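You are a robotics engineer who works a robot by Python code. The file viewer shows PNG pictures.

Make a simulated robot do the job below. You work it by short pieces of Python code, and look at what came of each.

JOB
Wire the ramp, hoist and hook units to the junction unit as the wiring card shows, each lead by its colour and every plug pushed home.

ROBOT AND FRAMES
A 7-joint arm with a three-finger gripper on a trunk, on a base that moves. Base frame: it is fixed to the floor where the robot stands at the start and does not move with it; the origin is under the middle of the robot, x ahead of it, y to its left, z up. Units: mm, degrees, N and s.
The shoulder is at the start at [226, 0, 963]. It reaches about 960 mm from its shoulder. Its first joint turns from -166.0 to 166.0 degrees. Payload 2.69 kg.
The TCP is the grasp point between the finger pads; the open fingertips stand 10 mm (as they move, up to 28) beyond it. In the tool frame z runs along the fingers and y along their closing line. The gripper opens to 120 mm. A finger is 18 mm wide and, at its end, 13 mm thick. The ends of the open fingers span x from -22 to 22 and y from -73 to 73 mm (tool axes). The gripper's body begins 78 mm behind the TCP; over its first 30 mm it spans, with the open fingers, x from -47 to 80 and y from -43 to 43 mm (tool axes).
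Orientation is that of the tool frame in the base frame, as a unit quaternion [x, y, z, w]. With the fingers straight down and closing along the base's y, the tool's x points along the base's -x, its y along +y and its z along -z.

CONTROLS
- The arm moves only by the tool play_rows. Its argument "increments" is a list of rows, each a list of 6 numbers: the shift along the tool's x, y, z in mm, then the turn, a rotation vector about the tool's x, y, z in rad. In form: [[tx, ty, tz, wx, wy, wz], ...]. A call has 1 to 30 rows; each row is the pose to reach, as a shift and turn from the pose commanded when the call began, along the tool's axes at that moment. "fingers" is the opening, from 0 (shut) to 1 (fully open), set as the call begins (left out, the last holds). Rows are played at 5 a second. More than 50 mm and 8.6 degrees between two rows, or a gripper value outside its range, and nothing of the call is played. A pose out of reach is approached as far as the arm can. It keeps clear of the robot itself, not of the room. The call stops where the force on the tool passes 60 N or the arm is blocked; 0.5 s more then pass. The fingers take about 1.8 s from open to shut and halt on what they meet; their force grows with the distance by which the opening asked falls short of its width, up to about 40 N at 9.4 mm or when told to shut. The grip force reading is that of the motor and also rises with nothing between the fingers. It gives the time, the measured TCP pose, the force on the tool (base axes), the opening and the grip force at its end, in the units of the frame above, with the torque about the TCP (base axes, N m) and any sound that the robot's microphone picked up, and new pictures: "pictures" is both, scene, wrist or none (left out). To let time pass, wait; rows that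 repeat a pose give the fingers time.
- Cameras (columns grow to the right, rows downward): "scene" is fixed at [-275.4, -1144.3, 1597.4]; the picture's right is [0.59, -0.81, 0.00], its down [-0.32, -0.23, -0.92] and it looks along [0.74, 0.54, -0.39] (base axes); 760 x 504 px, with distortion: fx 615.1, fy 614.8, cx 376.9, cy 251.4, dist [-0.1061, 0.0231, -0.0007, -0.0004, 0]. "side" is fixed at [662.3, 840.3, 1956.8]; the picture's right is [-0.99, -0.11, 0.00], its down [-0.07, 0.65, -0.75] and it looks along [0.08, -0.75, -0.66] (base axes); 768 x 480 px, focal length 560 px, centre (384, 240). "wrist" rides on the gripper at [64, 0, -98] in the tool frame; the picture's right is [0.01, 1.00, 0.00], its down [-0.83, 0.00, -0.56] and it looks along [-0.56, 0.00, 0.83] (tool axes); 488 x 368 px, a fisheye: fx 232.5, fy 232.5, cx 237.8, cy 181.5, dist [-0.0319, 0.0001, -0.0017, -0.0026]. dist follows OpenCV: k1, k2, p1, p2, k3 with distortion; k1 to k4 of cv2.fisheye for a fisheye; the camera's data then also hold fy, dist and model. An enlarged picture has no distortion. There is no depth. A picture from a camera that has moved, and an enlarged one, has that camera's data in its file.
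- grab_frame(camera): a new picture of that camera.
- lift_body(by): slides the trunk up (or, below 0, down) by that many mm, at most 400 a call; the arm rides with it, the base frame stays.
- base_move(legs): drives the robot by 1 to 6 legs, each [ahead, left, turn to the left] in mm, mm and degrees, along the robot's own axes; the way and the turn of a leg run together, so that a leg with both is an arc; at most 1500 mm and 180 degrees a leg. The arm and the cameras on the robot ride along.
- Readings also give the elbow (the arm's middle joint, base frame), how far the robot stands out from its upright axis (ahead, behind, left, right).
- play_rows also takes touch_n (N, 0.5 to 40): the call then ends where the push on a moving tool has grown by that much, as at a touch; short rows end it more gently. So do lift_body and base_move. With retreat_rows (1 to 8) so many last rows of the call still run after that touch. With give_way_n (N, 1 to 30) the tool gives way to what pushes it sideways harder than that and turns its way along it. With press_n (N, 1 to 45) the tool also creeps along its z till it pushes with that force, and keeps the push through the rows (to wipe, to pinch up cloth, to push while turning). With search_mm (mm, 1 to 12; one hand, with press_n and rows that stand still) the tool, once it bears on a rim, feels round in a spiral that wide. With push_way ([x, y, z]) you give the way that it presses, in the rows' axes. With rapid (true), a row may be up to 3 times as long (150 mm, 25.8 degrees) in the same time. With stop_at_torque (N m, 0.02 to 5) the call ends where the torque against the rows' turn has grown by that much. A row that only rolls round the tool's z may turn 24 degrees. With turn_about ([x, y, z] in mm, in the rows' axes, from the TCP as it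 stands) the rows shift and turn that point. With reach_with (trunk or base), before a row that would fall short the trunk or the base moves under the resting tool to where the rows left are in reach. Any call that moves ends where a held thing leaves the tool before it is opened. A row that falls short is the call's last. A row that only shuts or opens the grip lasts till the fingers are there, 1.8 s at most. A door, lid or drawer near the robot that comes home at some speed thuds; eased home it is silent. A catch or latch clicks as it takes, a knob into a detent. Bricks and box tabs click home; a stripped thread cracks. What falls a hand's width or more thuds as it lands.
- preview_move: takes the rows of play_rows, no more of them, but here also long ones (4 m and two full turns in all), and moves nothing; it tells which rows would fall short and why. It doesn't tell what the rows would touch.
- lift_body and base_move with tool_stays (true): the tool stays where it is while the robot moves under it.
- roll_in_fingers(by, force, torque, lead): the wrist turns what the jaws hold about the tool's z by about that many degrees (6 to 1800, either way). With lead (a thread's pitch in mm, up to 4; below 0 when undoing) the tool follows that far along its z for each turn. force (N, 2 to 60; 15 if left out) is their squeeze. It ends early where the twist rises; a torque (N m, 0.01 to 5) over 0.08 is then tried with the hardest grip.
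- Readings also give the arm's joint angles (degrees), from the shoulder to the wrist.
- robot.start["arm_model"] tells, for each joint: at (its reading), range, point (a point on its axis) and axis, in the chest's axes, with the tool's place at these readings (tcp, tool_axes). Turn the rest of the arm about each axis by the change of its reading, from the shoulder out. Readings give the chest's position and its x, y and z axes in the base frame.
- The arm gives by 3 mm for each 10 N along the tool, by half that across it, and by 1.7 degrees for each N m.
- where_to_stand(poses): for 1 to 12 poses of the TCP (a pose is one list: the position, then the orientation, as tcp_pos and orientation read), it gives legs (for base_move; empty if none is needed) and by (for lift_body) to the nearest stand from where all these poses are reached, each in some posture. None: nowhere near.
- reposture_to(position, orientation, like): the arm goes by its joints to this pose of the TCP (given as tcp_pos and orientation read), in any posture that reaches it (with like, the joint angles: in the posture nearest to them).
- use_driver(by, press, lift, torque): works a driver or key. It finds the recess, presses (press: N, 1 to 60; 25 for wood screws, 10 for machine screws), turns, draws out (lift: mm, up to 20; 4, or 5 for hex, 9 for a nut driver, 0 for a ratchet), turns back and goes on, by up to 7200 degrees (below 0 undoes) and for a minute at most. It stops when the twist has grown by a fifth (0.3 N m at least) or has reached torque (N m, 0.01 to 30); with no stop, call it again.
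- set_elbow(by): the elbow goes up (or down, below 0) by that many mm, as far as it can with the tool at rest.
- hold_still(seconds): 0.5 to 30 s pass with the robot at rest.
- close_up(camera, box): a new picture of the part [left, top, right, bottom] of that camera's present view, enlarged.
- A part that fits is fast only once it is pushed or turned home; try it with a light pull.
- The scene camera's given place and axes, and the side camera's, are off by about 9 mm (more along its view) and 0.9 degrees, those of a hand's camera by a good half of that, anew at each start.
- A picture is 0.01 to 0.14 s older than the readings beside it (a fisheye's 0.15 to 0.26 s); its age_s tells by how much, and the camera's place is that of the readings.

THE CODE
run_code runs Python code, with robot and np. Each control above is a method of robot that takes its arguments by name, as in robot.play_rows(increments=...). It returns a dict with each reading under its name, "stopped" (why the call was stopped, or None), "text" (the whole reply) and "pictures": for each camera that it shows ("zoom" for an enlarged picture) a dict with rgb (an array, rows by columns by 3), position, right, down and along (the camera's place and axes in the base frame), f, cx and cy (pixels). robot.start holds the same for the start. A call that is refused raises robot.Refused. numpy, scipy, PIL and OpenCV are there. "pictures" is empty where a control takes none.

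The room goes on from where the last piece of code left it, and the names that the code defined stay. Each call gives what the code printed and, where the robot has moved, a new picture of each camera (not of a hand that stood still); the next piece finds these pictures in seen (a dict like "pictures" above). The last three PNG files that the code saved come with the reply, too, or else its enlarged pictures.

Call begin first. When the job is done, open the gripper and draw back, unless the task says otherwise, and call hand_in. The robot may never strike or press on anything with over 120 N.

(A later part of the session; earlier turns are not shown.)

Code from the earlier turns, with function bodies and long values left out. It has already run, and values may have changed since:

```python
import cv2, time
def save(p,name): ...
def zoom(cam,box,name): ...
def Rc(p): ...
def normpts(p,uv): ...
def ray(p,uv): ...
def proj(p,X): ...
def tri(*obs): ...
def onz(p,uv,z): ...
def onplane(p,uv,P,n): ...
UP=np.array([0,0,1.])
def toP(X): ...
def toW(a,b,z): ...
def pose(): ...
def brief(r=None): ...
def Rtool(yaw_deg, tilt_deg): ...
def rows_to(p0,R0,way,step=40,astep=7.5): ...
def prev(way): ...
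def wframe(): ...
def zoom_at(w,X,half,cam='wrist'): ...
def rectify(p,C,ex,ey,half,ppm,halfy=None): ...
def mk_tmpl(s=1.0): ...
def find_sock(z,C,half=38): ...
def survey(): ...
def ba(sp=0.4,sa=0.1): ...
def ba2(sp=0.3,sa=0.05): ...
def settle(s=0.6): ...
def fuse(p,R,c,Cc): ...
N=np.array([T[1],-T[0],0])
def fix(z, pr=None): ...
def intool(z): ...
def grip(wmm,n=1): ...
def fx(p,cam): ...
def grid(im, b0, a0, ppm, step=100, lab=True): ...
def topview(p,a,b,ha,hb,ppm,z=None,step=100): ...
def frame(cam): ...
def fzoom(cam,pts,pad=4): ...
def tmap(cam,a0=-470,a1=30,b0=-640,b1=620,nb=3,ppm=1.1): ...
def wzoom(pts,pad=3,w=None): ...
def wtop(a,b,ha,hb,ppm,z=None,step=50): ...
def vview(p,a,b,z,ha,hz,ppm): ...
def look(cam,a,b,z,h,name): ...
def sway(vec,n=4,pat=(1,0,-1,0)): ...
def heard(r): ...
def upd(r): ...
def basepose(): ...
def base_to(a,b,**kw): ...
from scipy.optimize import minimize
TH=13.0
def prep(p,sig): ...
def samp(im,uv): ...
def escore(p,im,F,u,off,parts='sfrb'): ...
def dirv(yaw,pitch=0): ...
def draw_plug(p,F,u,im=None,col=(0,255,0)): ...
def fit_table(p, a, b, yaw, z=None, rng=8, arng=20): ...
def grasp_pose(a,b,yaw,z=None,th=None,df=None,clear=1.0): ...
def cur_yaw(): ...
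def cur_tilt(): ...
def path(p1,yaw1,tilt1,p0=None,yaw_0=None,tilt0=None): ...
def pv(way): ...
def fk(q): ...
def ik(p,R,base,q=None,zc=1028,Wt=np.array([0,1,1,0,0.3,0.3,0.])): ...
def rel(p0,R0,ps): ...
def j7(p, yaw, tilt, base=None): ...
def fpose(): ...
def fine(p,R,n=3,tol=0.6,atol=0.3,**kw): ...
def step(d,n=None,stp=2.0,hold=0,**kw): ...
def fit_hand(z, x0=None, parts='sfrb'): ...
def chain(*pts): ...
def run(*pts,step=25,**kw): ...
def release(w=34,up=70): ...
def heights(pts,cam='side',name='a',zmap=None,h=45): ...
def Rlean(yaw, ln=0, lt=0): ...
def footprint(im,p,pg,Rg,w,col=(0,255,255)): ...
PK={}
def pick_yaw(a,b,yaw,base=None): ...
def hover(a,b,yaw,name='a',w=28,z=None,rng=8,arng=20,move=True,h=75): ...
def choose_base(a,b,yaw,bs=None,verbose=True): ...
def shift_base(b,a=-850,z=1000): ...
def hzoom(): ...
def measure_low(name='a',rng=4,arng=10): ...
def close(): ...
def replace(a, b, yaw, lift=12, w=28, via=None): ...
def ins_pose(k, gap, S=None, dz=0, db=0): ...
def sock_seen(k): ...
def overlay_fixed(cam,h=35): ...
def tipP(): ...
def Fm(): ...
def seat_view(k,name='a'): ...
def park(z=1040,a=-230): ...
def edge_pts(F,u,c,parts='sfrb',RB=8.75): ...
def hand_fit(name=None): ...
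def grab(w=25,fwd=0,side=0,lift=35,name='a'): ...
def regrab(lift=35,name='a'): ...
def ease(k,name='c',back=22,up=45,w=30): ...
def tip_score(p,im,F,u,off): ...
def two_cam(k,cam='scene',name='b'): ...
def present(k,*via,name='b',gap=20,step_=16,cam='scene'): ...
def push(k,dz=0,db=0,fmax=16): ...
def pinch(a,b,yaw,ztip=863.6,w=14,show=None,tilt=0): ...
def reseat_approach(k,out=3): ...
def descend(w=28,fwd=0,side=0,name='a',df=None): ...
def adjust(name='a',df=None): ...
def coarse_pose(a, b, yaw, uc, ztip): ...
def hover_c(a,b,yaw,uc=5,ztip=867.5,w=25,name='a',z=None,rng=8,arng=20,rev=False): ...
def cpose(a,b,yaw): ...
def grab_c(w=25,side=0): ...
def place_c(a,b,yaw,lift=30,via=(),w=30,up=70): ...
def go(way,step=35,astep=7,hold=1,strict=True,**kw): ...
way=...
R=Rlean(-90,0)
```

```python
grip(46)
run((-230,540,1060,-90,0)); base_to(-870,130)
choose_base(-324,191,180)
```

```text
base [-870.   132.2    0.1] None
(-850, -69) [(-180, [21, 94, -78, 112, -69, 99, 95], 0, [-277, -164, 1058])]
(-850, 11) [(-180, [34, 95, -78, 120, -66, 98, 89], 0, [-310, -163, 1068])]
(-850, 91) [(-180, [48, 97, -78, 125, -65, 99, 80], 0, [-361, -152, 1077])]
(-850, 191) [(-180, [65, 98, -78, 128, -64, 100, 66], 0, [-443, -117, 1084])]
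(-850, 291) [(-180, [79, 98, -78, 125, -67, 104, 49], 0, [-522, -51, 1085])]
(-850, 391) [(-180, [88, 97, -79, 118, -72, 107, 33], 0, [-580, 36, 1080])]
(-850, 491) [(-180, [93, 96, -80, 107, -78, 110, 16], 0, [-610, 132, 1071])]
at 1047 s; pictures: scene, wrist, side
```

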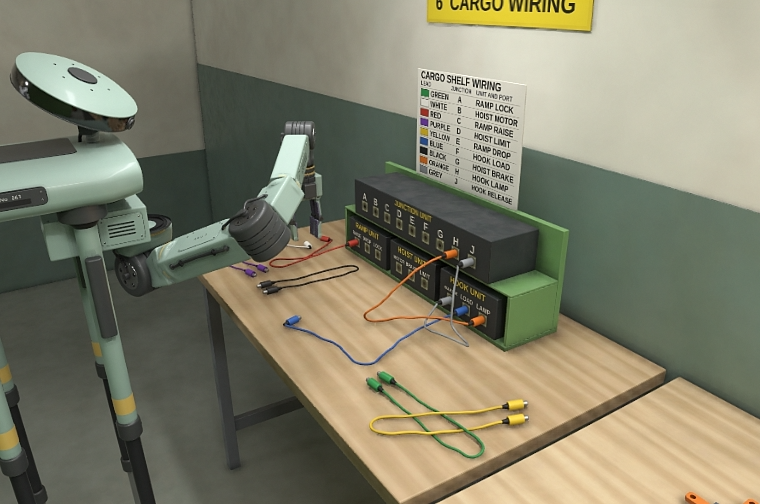

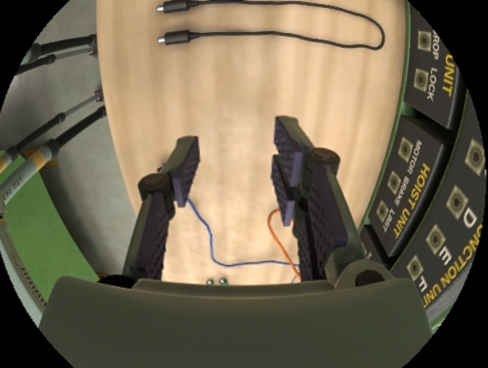

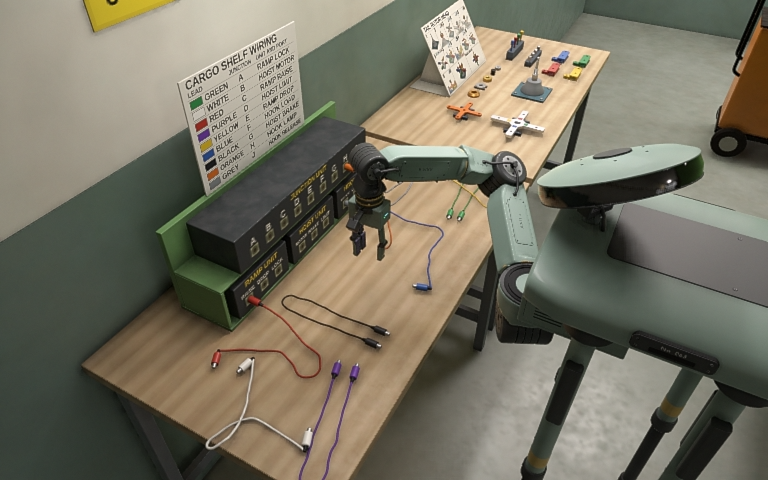

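```python
hover(-324,191,180,w=25)
```

```text
plug [-321.59  189.52 -180.8 ] 3.22
t 1052.0 P [-309.38  190.96  970.4 ] F(n,t,z) [ 0.62 -0.72  0.2 ] w 45.7 gf 0.0 stop None J [ 56. 109. -74. 119. -54.  98.  68.] elb [-424. -129. 1161.] {}
at 1052 s; pictures: scene, wrist, side, a.png
```

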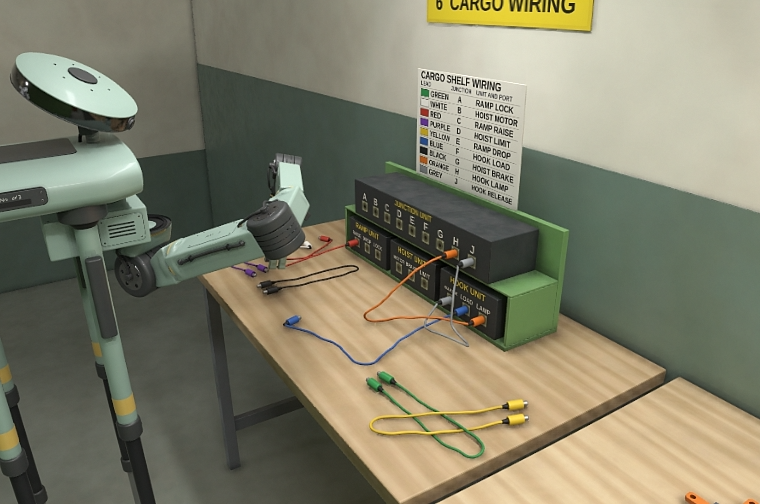

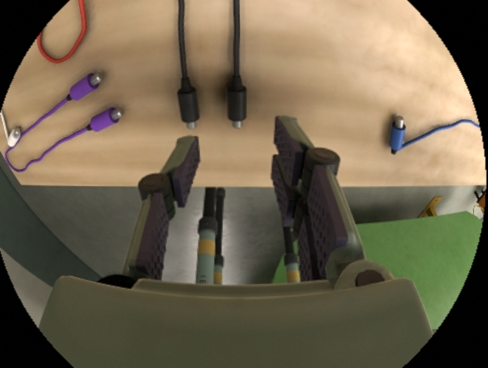

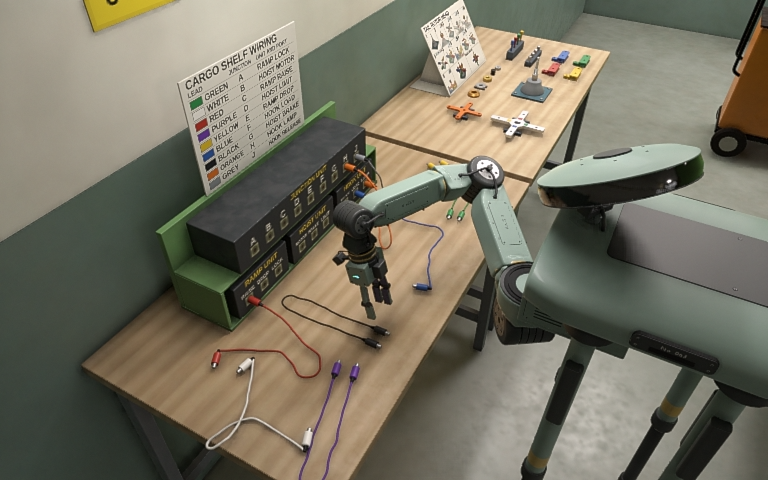

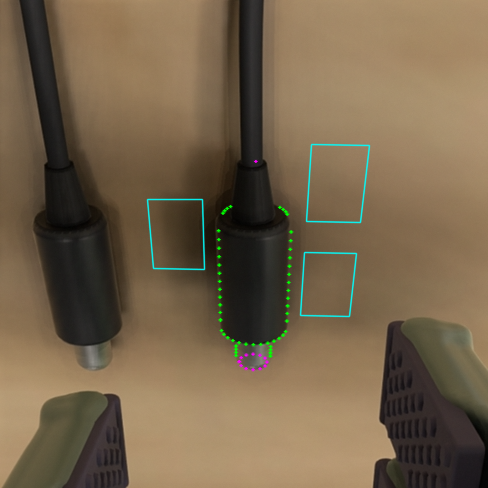

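```python
grab(25,lift=50)
```

```text
table felt -0.7 [-0.21 -0.04  0.39]
plug [-320.5   190.6  -174.65] 3.86 F [-22.58  -0.12  27.48] u [-0.97  0.11  0.23] df 28.1 tcp z 892.1
plug [-321.34  190.34 -177.98] 3.87 F [-23.71  -0.46  28.52] u [-0.97 -0.06  0.23] df 29.6 tcp z 892.9
closed 18.3 39.7
in hand [ 0.17 -1.4  -1.78] 4.34 [-23.87  -0.8   28.56]
at 1070 s; pictures: scene, wrist, side, a.png
```

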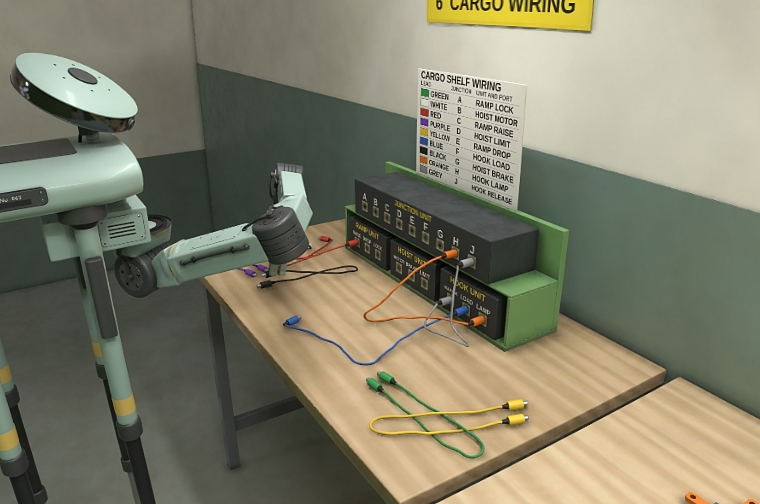

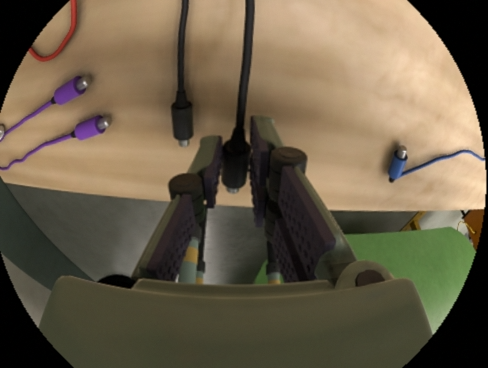

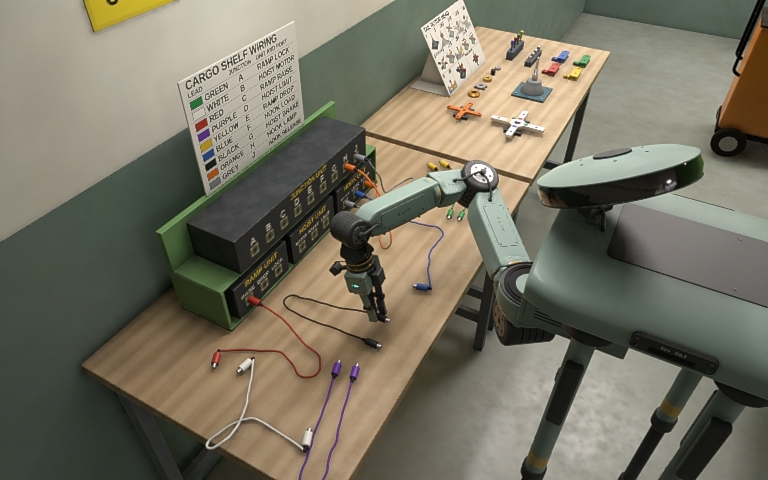

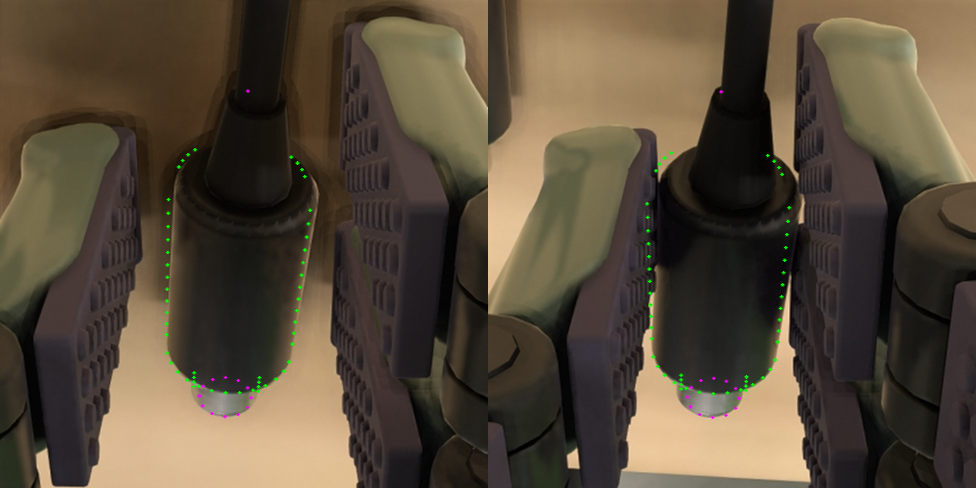

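```python
run((-280,130,985,-135,TH),(-220,60,990,-70,TH),(-140,15,985,0,TH),step=14); settle(0.7); hand_fit('a')
```

```text
in hand [ 0.11 -1.28  0.18] 3.03 [-23.82  -0.68  28.55]
at 1077 s; pictures: scene, wrist, side, a.png
```

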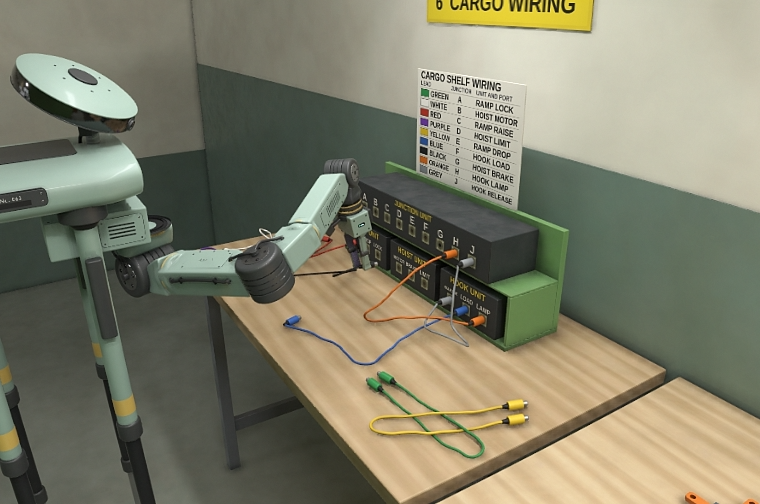

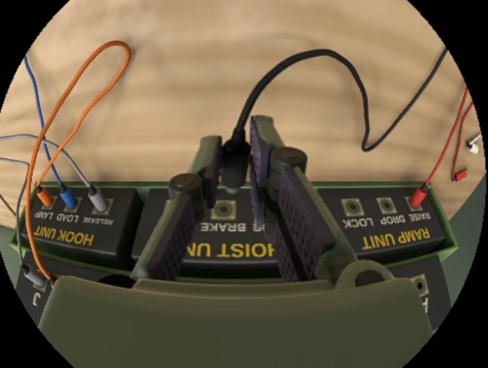

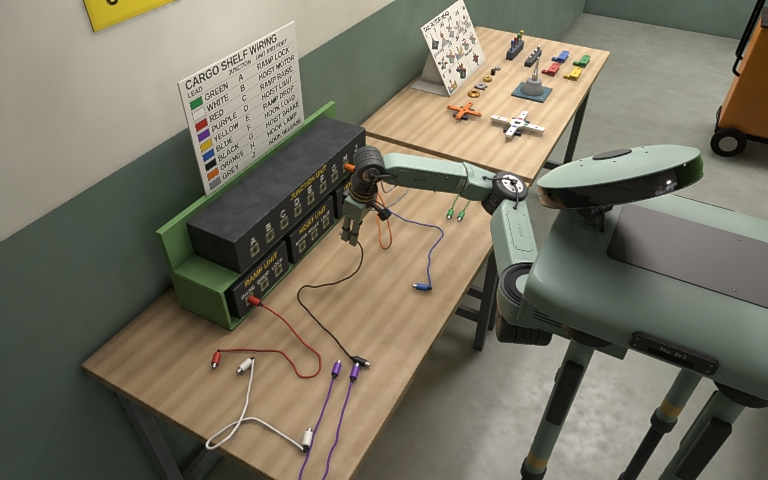

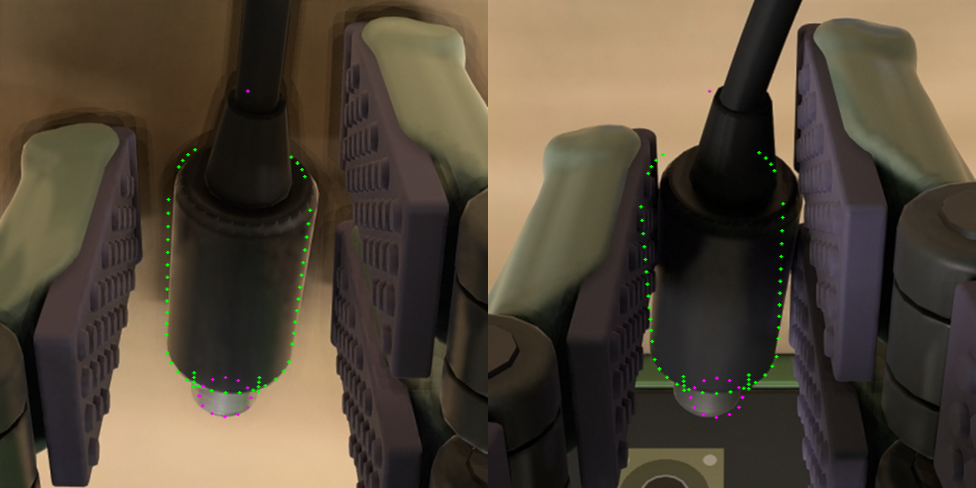

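```python
def hand_pts(boot,tip,name=None):
    z=hzoom(); zt=intool(z); F0=PK['F'].copy(); F0[1]=0.6; u0=PK['u'].copy(); u0[1]=0; u0/=np.linalg.norm(u0)
    def pl(v):
        u=u0+np.array([0,np.radians(v[2]),0]); return F0+u0*v[0]+np.array([0,v[1],0]),u/np.linalg.norm(u)
    v0=(PK['Fh']-F0)@u0
    def f(w):
        F,u=pl([v0,w[0],w[1]]); q=proj(zt,np.array([F-42*u,F+11*u])); return (q[0,0]-boot)**2+(q[1,0]-tip)**2
    s=minimize(f,[0,0],method='Nelder-Mead',options=dict(initial_simplex=[[0,0],[1,0],[0,2]])); x=[v0,*s.x]
    PK['Fh'],PK['uh']=pl(x); PK['im1']=draw_plug(zt,*pl(x)); print('in hand',np.round(x,2),PK['Fh'])
    if name: save(cv2.resize(PK['im1'],None,fx=1.6,fy=1.6),name+'.png')
hand_pts(257,219,'a')
```

```text
in hand [ 0.11 -1.5  -5.69] [-23.82  -0.9   28.55]
at 1077 s; pictures: a.png
```

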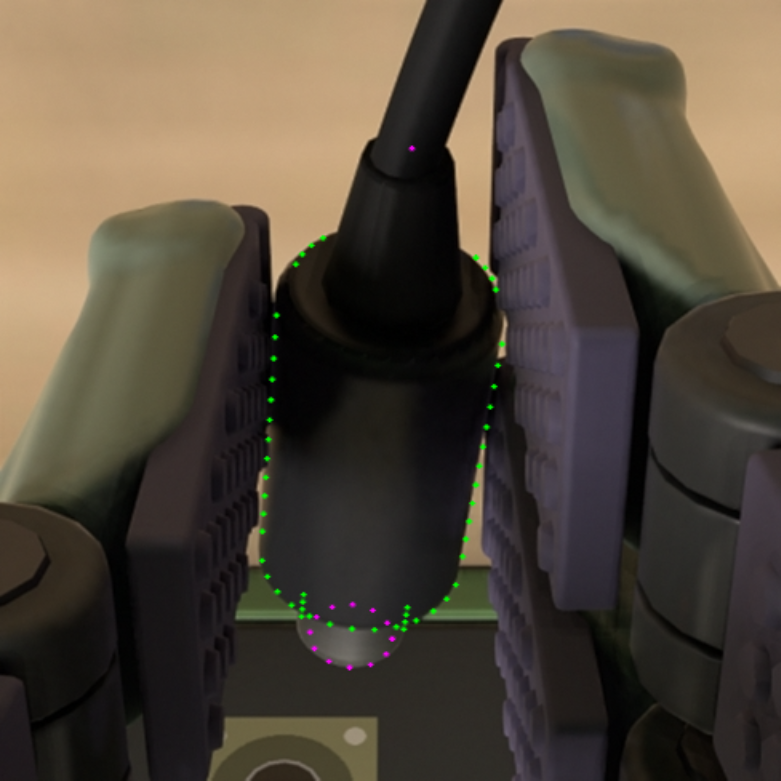

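```python
def soften(deg):
    tip=PK['Fh']+11*PK['uh']; u=PK['uh'].copy(); u[1]=0; u/=np.linalg.norm(u); u[1]=np.radians(deg); u/=np.linalg.norm(u)
    PK['uh']=u; PK['Fh']=tip-11*u
def present2(k,*via,name='b',gap=20,step_=16,cam='scene'):
    p,R=ins_pose(k,gap)
    if via: run(*via,step=step_)
    go([(p+UP*25-N*8,R),(p,R)],step=12,touch_n=6); settle(0.6); fine(p,R,tol=1.2,n=1); brief()
    two_cam(k,cam,name)
soften(-4.5)
present2('brake',(-90,5,965,2,TH))
```

```text
t 1081.5 P [-61.94  -0.4  930.8 ] F(n,t,z) [-0.7  0.9  0.2] w 18.3 gf 39.4 stop None J [  59.   96.  -77.   90.  -91.   91. -153.] elb [-430. -156. 1076.] {}
socket ok True 0.8 t 1.4 score 3.62 2.6 true-read (a,b,z) [ 1.02 -0.04 -0.95]
at 1082 s; pictures: scene, wrist, side, b.png
```

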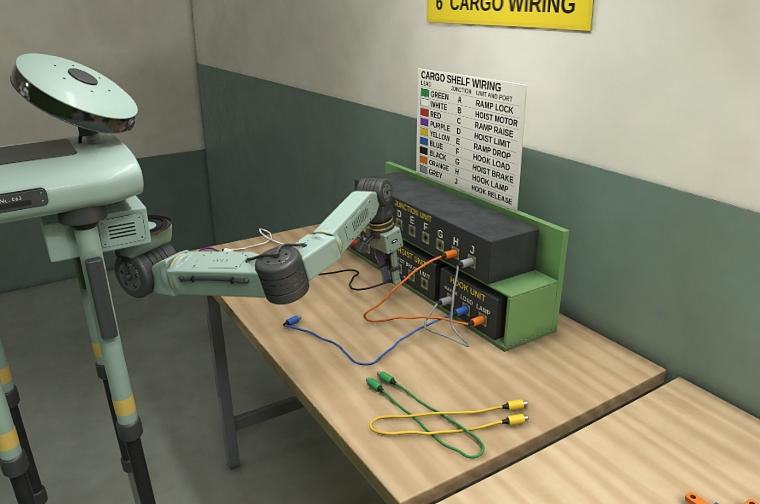

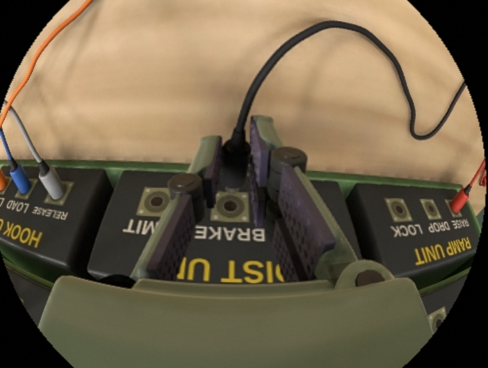

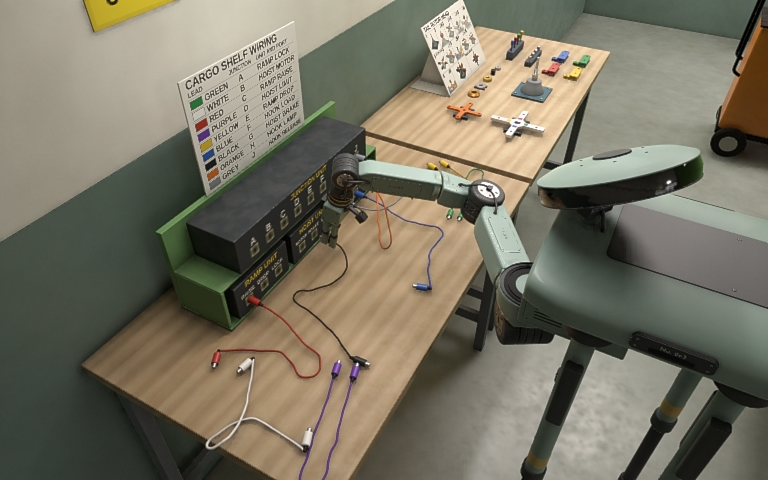

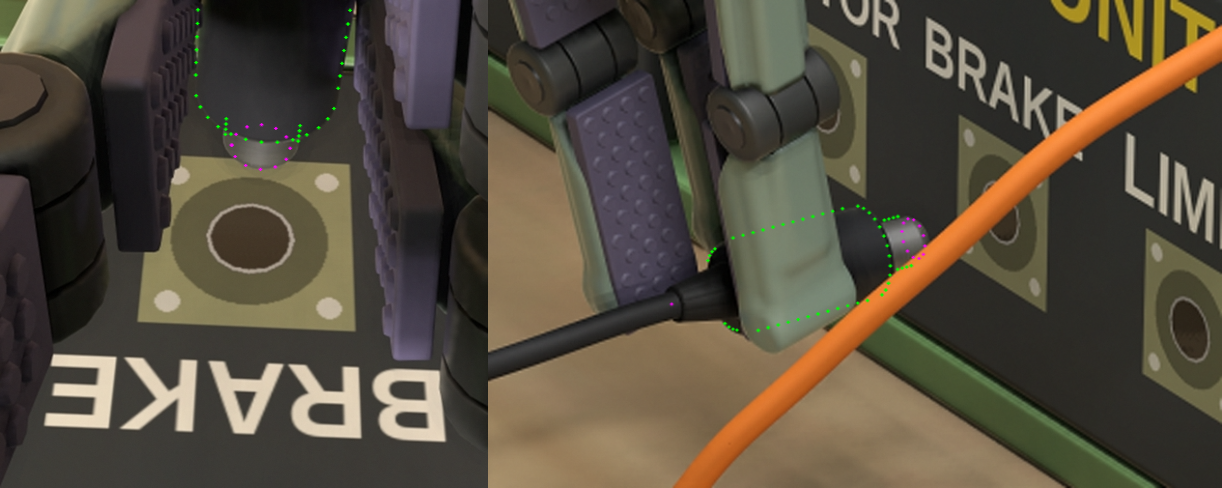

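```python
if push('brake'): ease('brake')
```

```text
tip [-4.13 -0.66 -0.43]
tip [ 2.98 -0.75  0.66] [-3.49  0.43 -0.13] False
tip [ 6.3  -2.22  0.17] [-11.94  -0.54   0.14] False
tip [ 8.34 -1.81  0.25] [-10.01  -1.54  -0.56] False
   >> heard: snap
tip [10.4  -0.93  0.82] [-10.02  -1.03  -0.56] False
tip [10.68 -1.75  0.34] [-13.17  -1.35   0.24] False
tip [10.23 -1.63  1.1 ] [-15.29  -0.4    0.09] False
snap True
pull [ 8.55 -0.71  1.23] [ 2.33 -1.93 -0.1 ]
t 1102.8 P [ -93.58   -2.95 1006.7 ] F(n,t,z) [0.54 0.01 0.  ] w 29.6 gf 0.0 stop None J [  62.  101.  -71.   91.  -84.   97. -153.] elb [-451. -162. 1115.] {}
at 1103 s; pictures: scene, wrist, side, c.png
```

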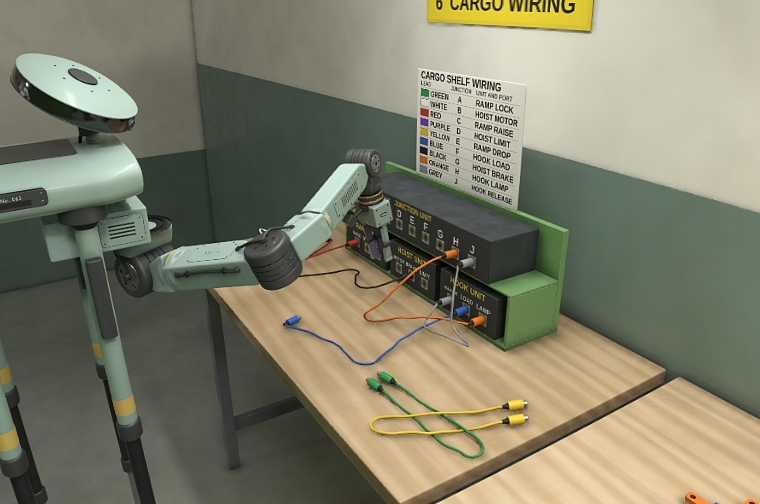

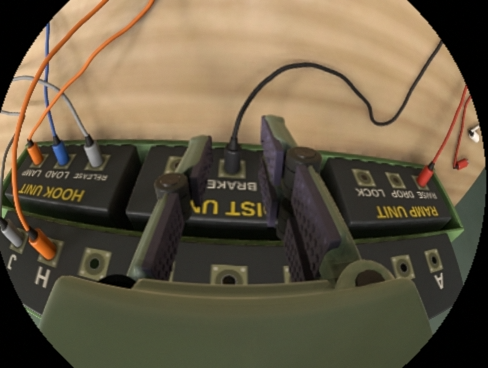

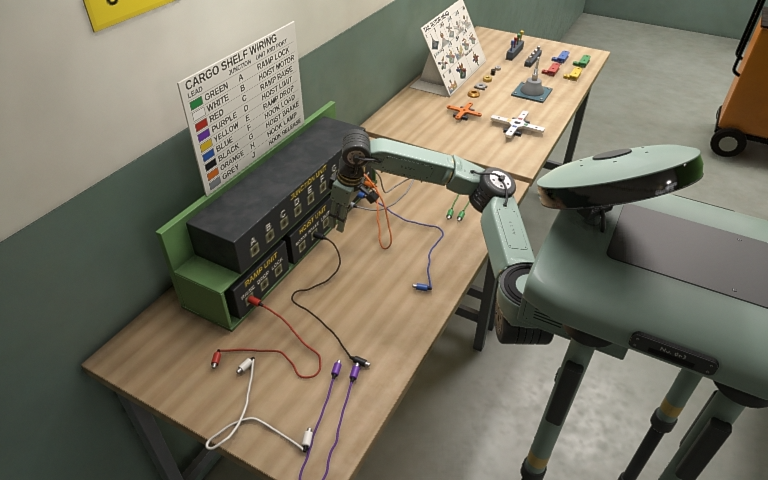

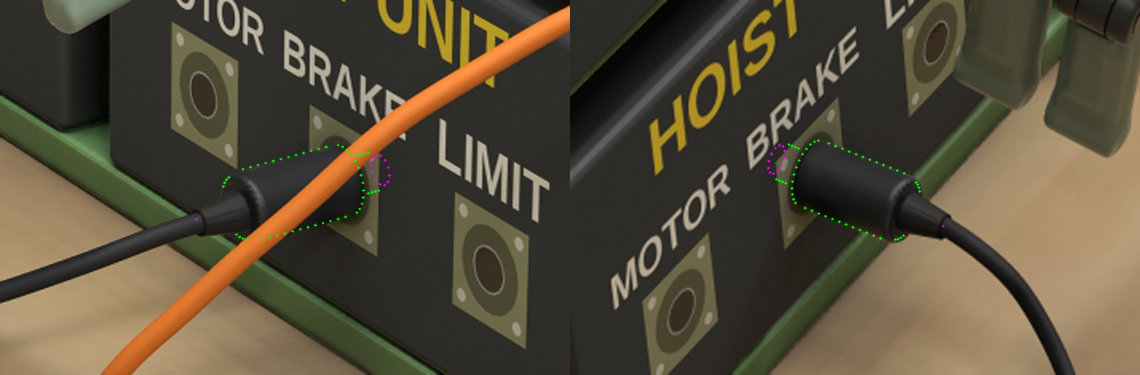

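```python
grip(100)
run((-200,120,1030,-45,0),(-290,270,1030,-90,0)); settle(0.8)
save(wtop(-310,310,90,110,4.0,step=20),'a.png'); save(tmap('side'),'b.png')
```

```text
at 1108 s; pictures: scene, wrist, side, a.png, b.png
```

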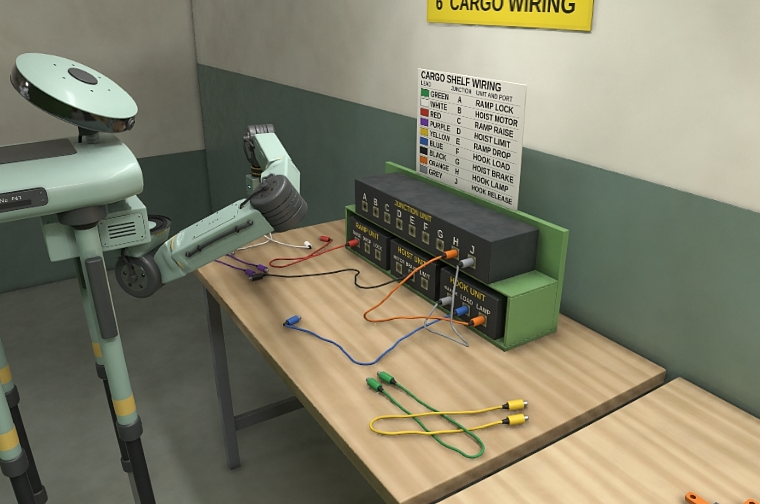

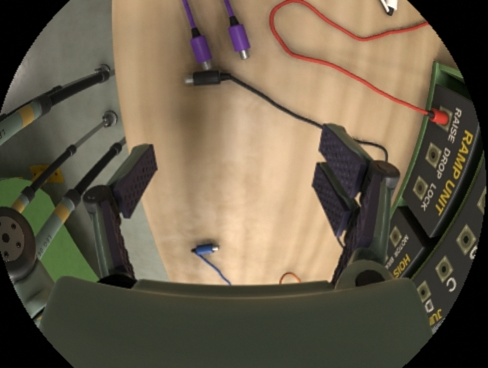

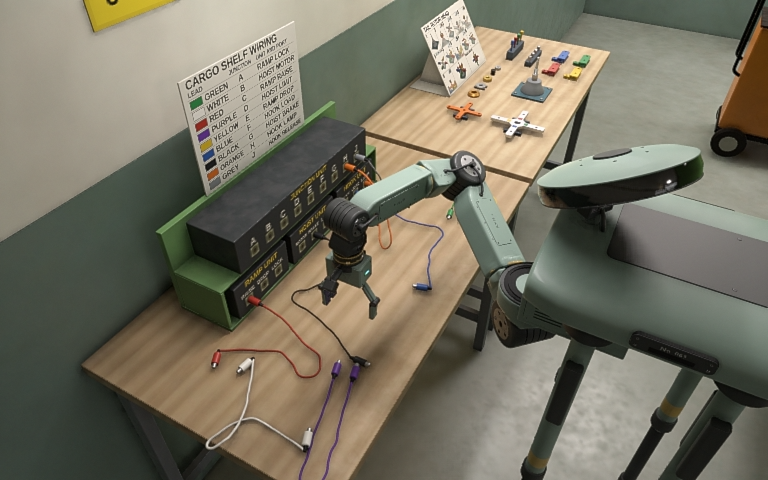

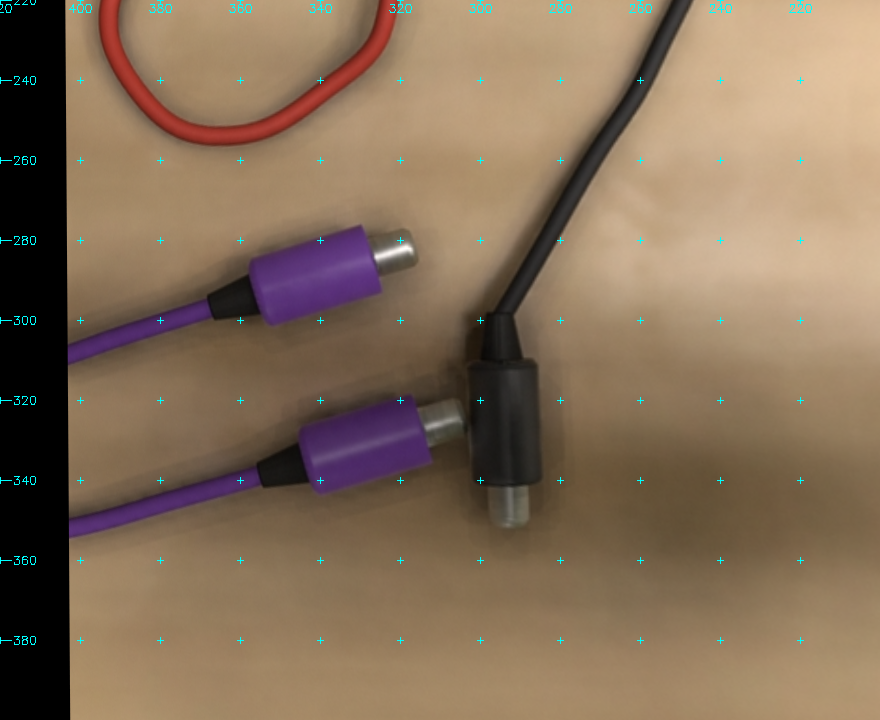

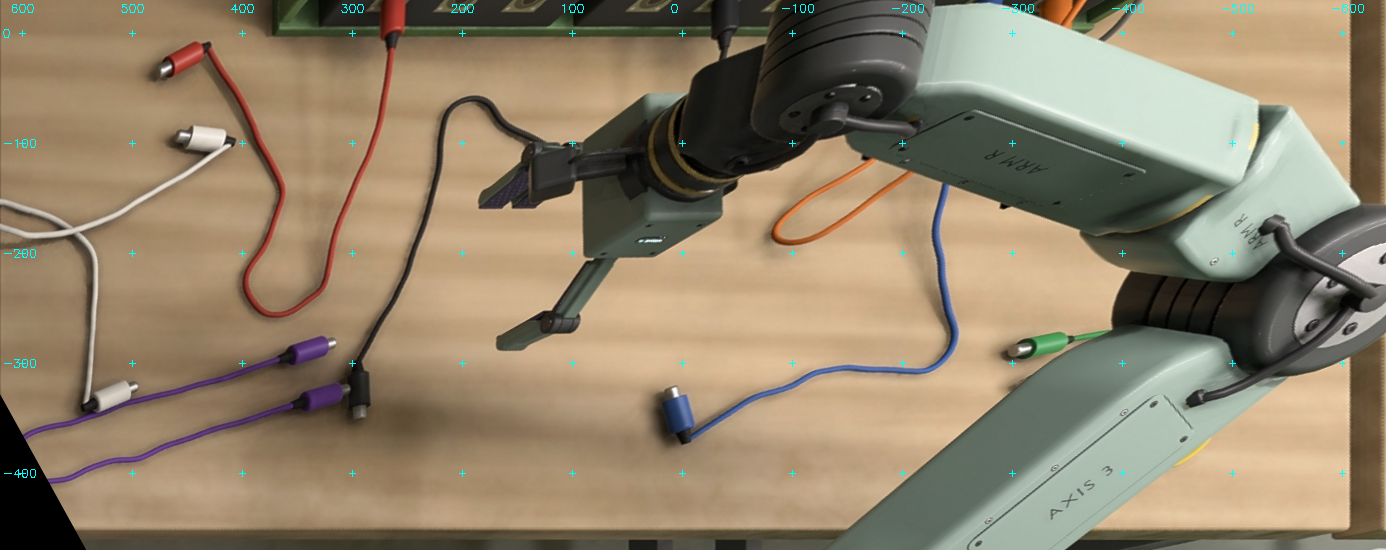

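```python
grip(30); run((-265,272,1000,-211,0))
pinch(-262,272,-211,ztip=863,w=15,show='a')
```

```text
t 1124.3 P [-263.01  270.89  889.9 ] F(n,t,z) [ 0.34 -0.29  1.4 ] w 3.8 gf 40.1 stop None J [ 42. 104. -84. 121. -74.  88. 110.] elb [-362.  -75. 1128.] {}
at 1124 s; pictures: scene, wrist, side, a.png
```

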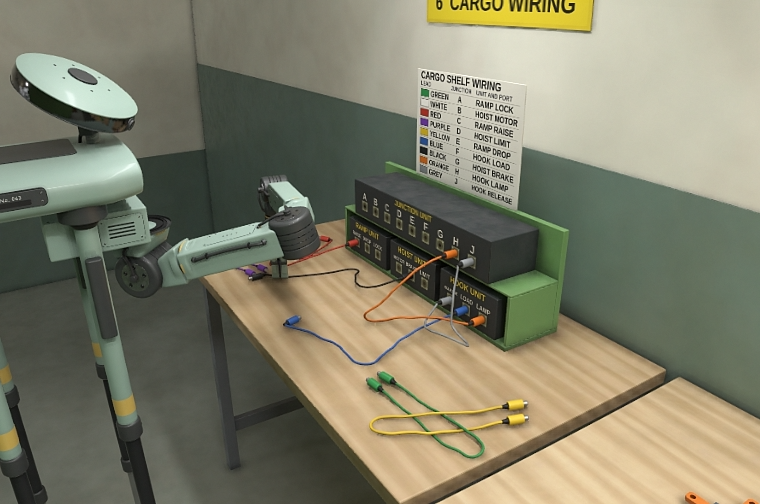

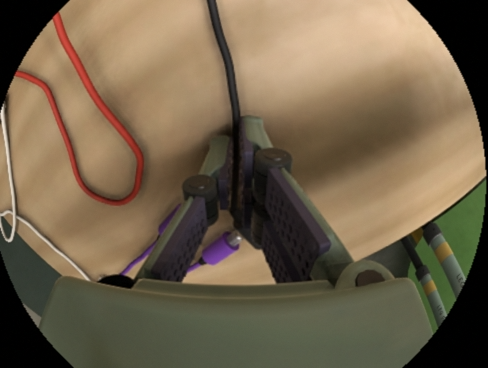

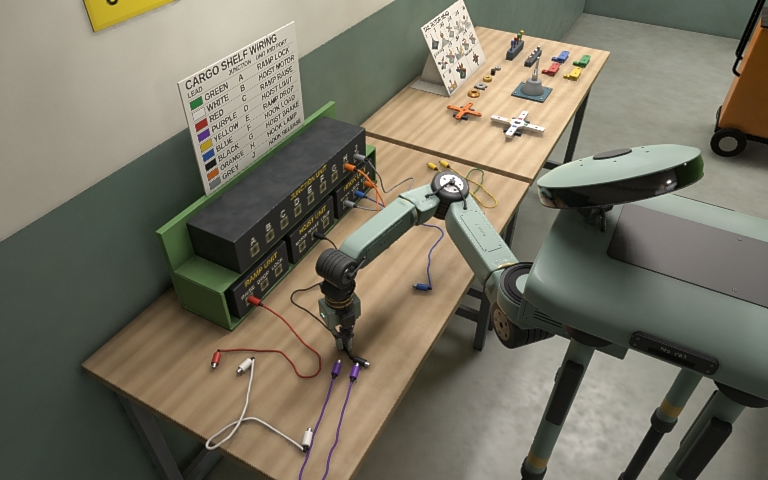

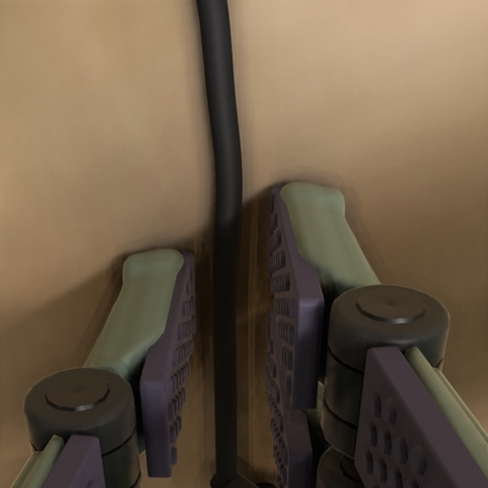

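```python
run((-258,255,920,-208,0),(-265,235,965,-203,0),(-330,100,975,-180,0),(-385,-60,975,-160,0),(-385,-150,975,-150,0),step=14,touch_n=5); settle(1.0); brief()
S_=look('scene',-250,-60,900,200,'a'); D_=look('side',-250,-20,900,200,'b')
```

```text
t 1148.8 P [-385.45 -149.33  976.6 ] F(n,t,z) [0.41 0.06 0.1 ] w 3.8 gf 39.5 stop None J [110. 104. -69. 120. -67. 100. -15.] elb [-733. -203. 1133.] {}
at 1149 s; pictures: scene, wrist, side, a.png, b.png
```

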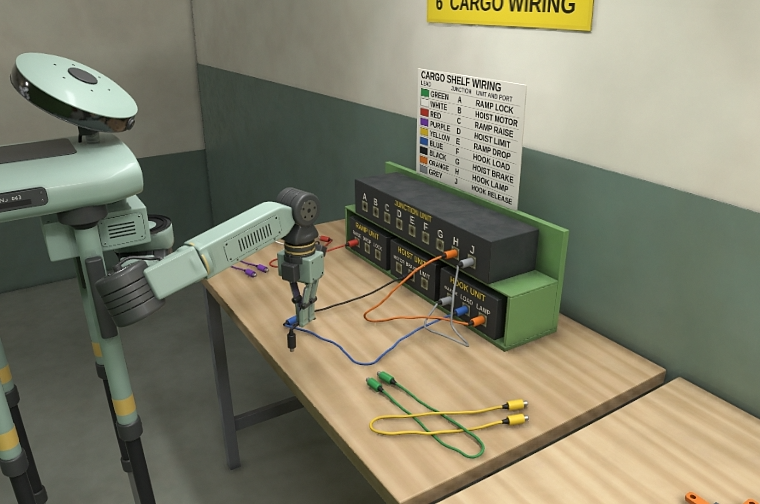

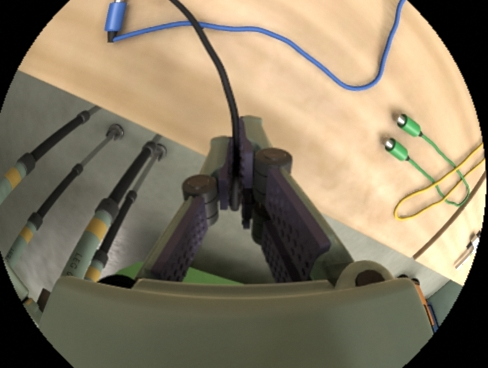

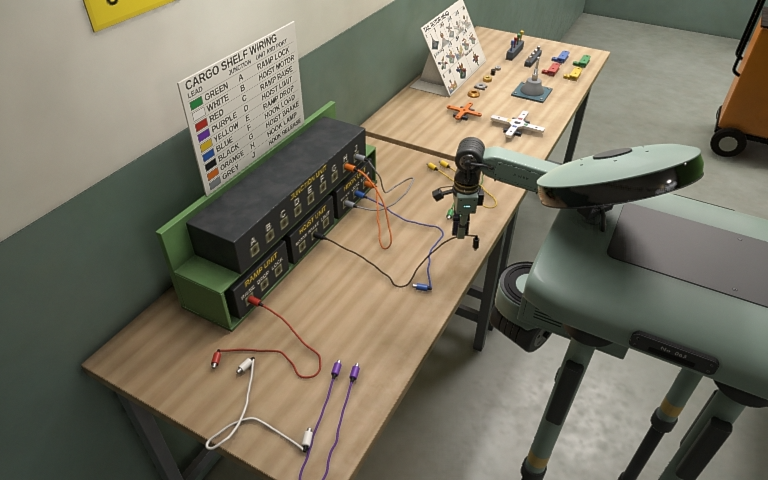

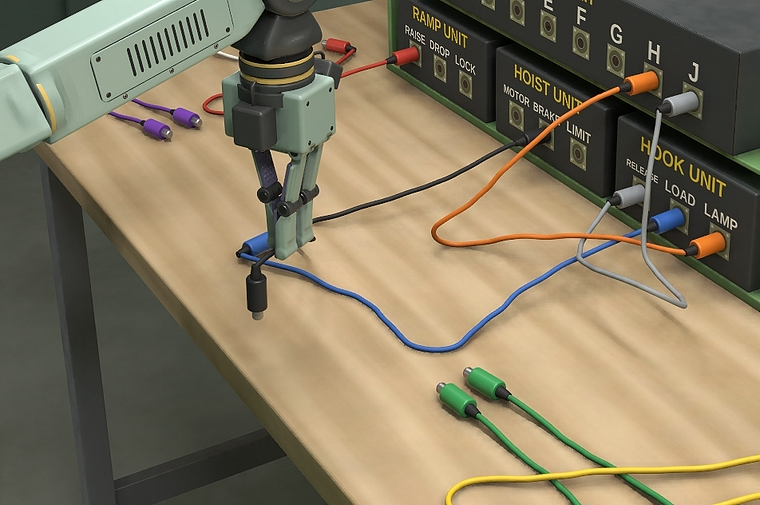

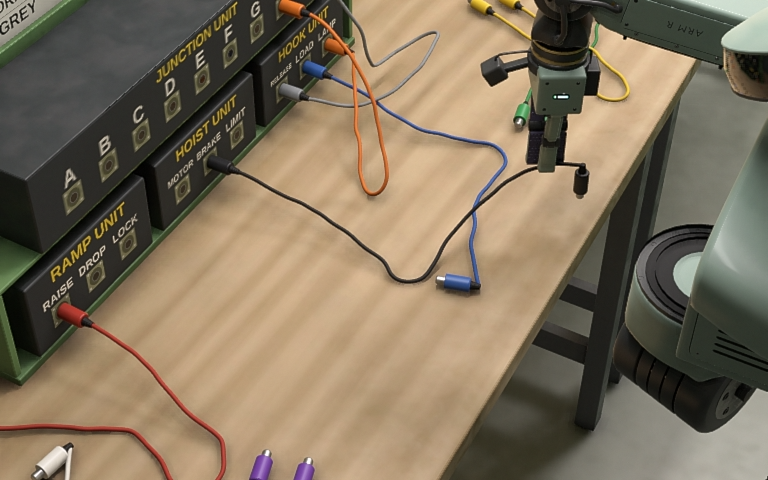

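```python
run((-368,-205,975,-115,0),(-368,-205,945,-115,0),(-360,-185,925,-115,0),(-355,-172,905,-115,0),(-354,-170,893,-115,0),step=8,touch_n=4); settle(0.6); brief()
release(24,110); grip(100); settle(0.7)
save(wtop(-330,-120,130,200,2.4),'a.png')
```

```text
t 1158.9 P [-353.57 -170.52  891.4 ] F(n,t,z) [-0.31 -0.56  0.  ] w 3.8 gf 39.7 stop None J [107. 100. -81. 118. -77.  93. -52.] elb [-711. -216. 1102.] {}
at 1165 s; pictures: scene, wrist, side, a.png
```

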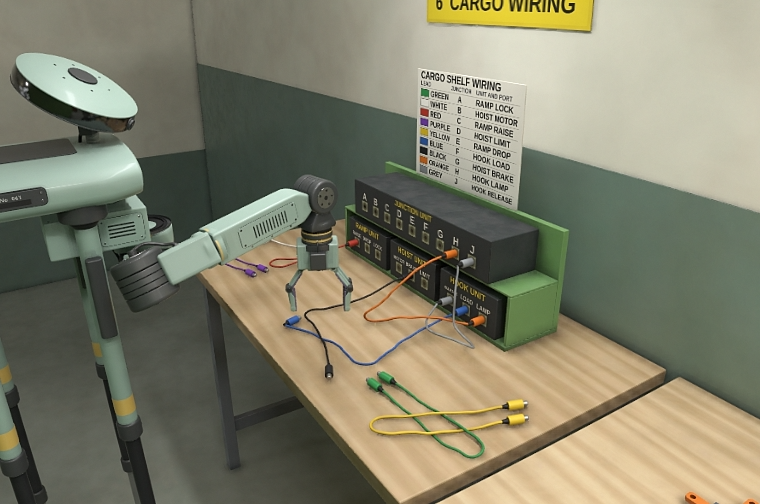

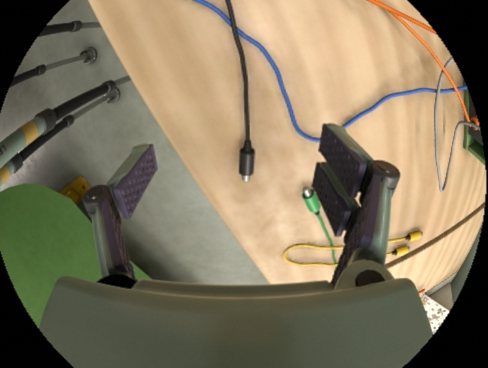

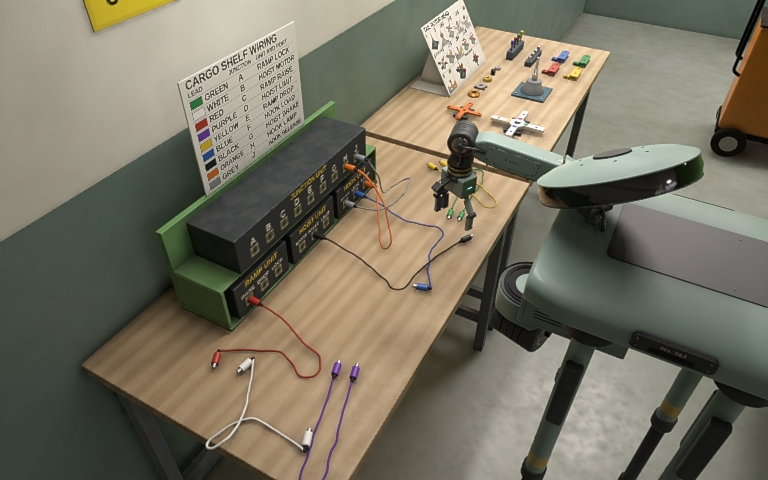

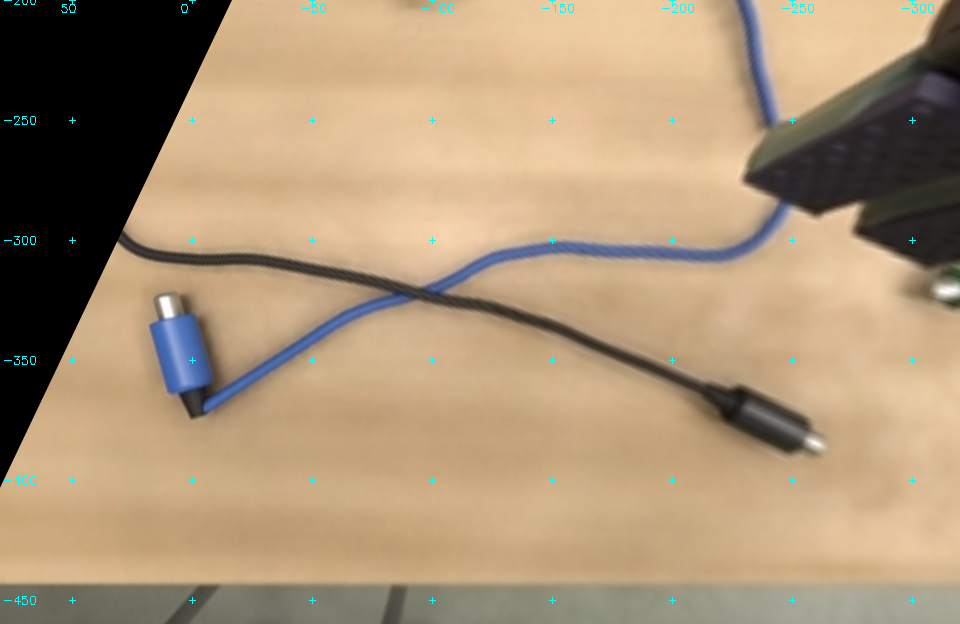

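```python
grip(46); run((-300,50,1020,-90,TH),(-290,340,1000,-74,TH))
hover(-288,342,-74,w=25)
```

```text
plug [-288.64  344.28  -72.97] 5.2
t 1172.8 P [-291.03  357.79  969.4 ] F(n,t,z) [-0.2 -0.3  0.1] w 46.2 gf 0.1 stop None J [ 21. 114. -81. 111. -68. 102. -14.] elb [-327.   47. 1186.] {}
at 1173 s; pictures: scene, wrist, side, a.png
```

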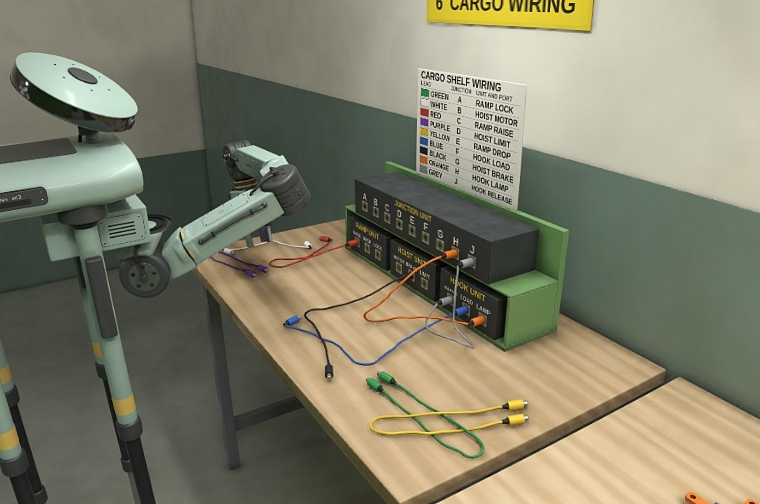

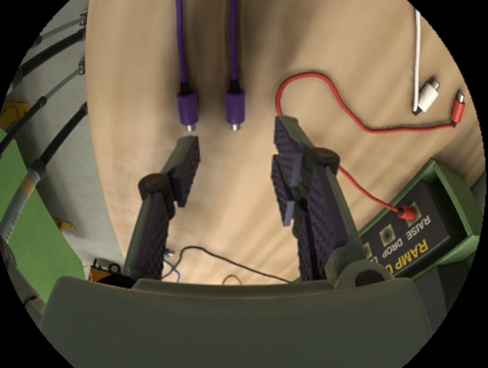

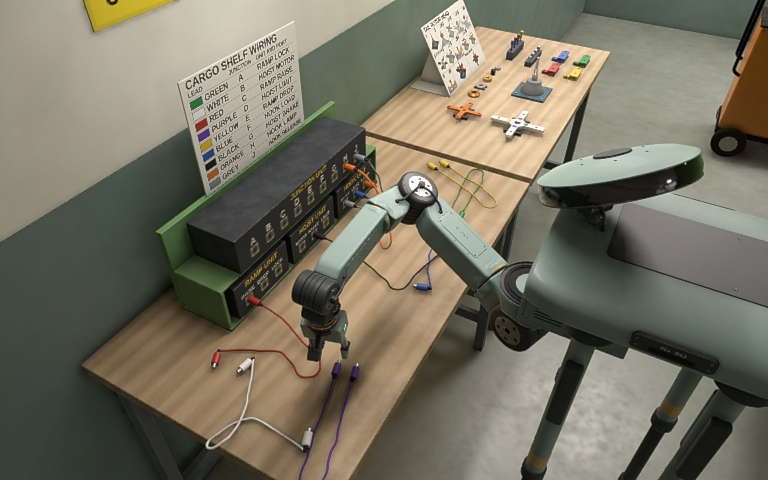

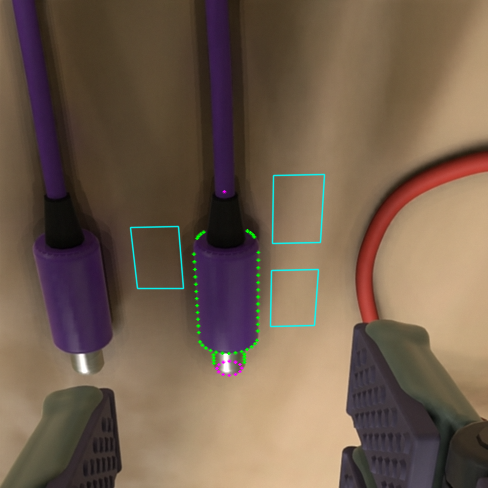

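```python
grab(25,lift=50)
```

```text
table felt -0.6 [ 0.37 -0.03 -0.18]
plug [-290.17  344.16  -72.91] 4.85 F [-22.79   0.92  27.46] u [-0.97 -0.    0.23] df 28.4 tcp z 892.2
plug [-290.11  345.53  -72.84] 5.02 F [-23.58   0.09  27.59] u [-0.98  0.    0.22] df 29.1 tcp z 892.3
closed 18.0 39.7
in hand [0.39 0.51 0.21] 5.51 [-23.96   1.11  27.68]
at 1188 s; pictures: scene, wrist, side, a.png
```

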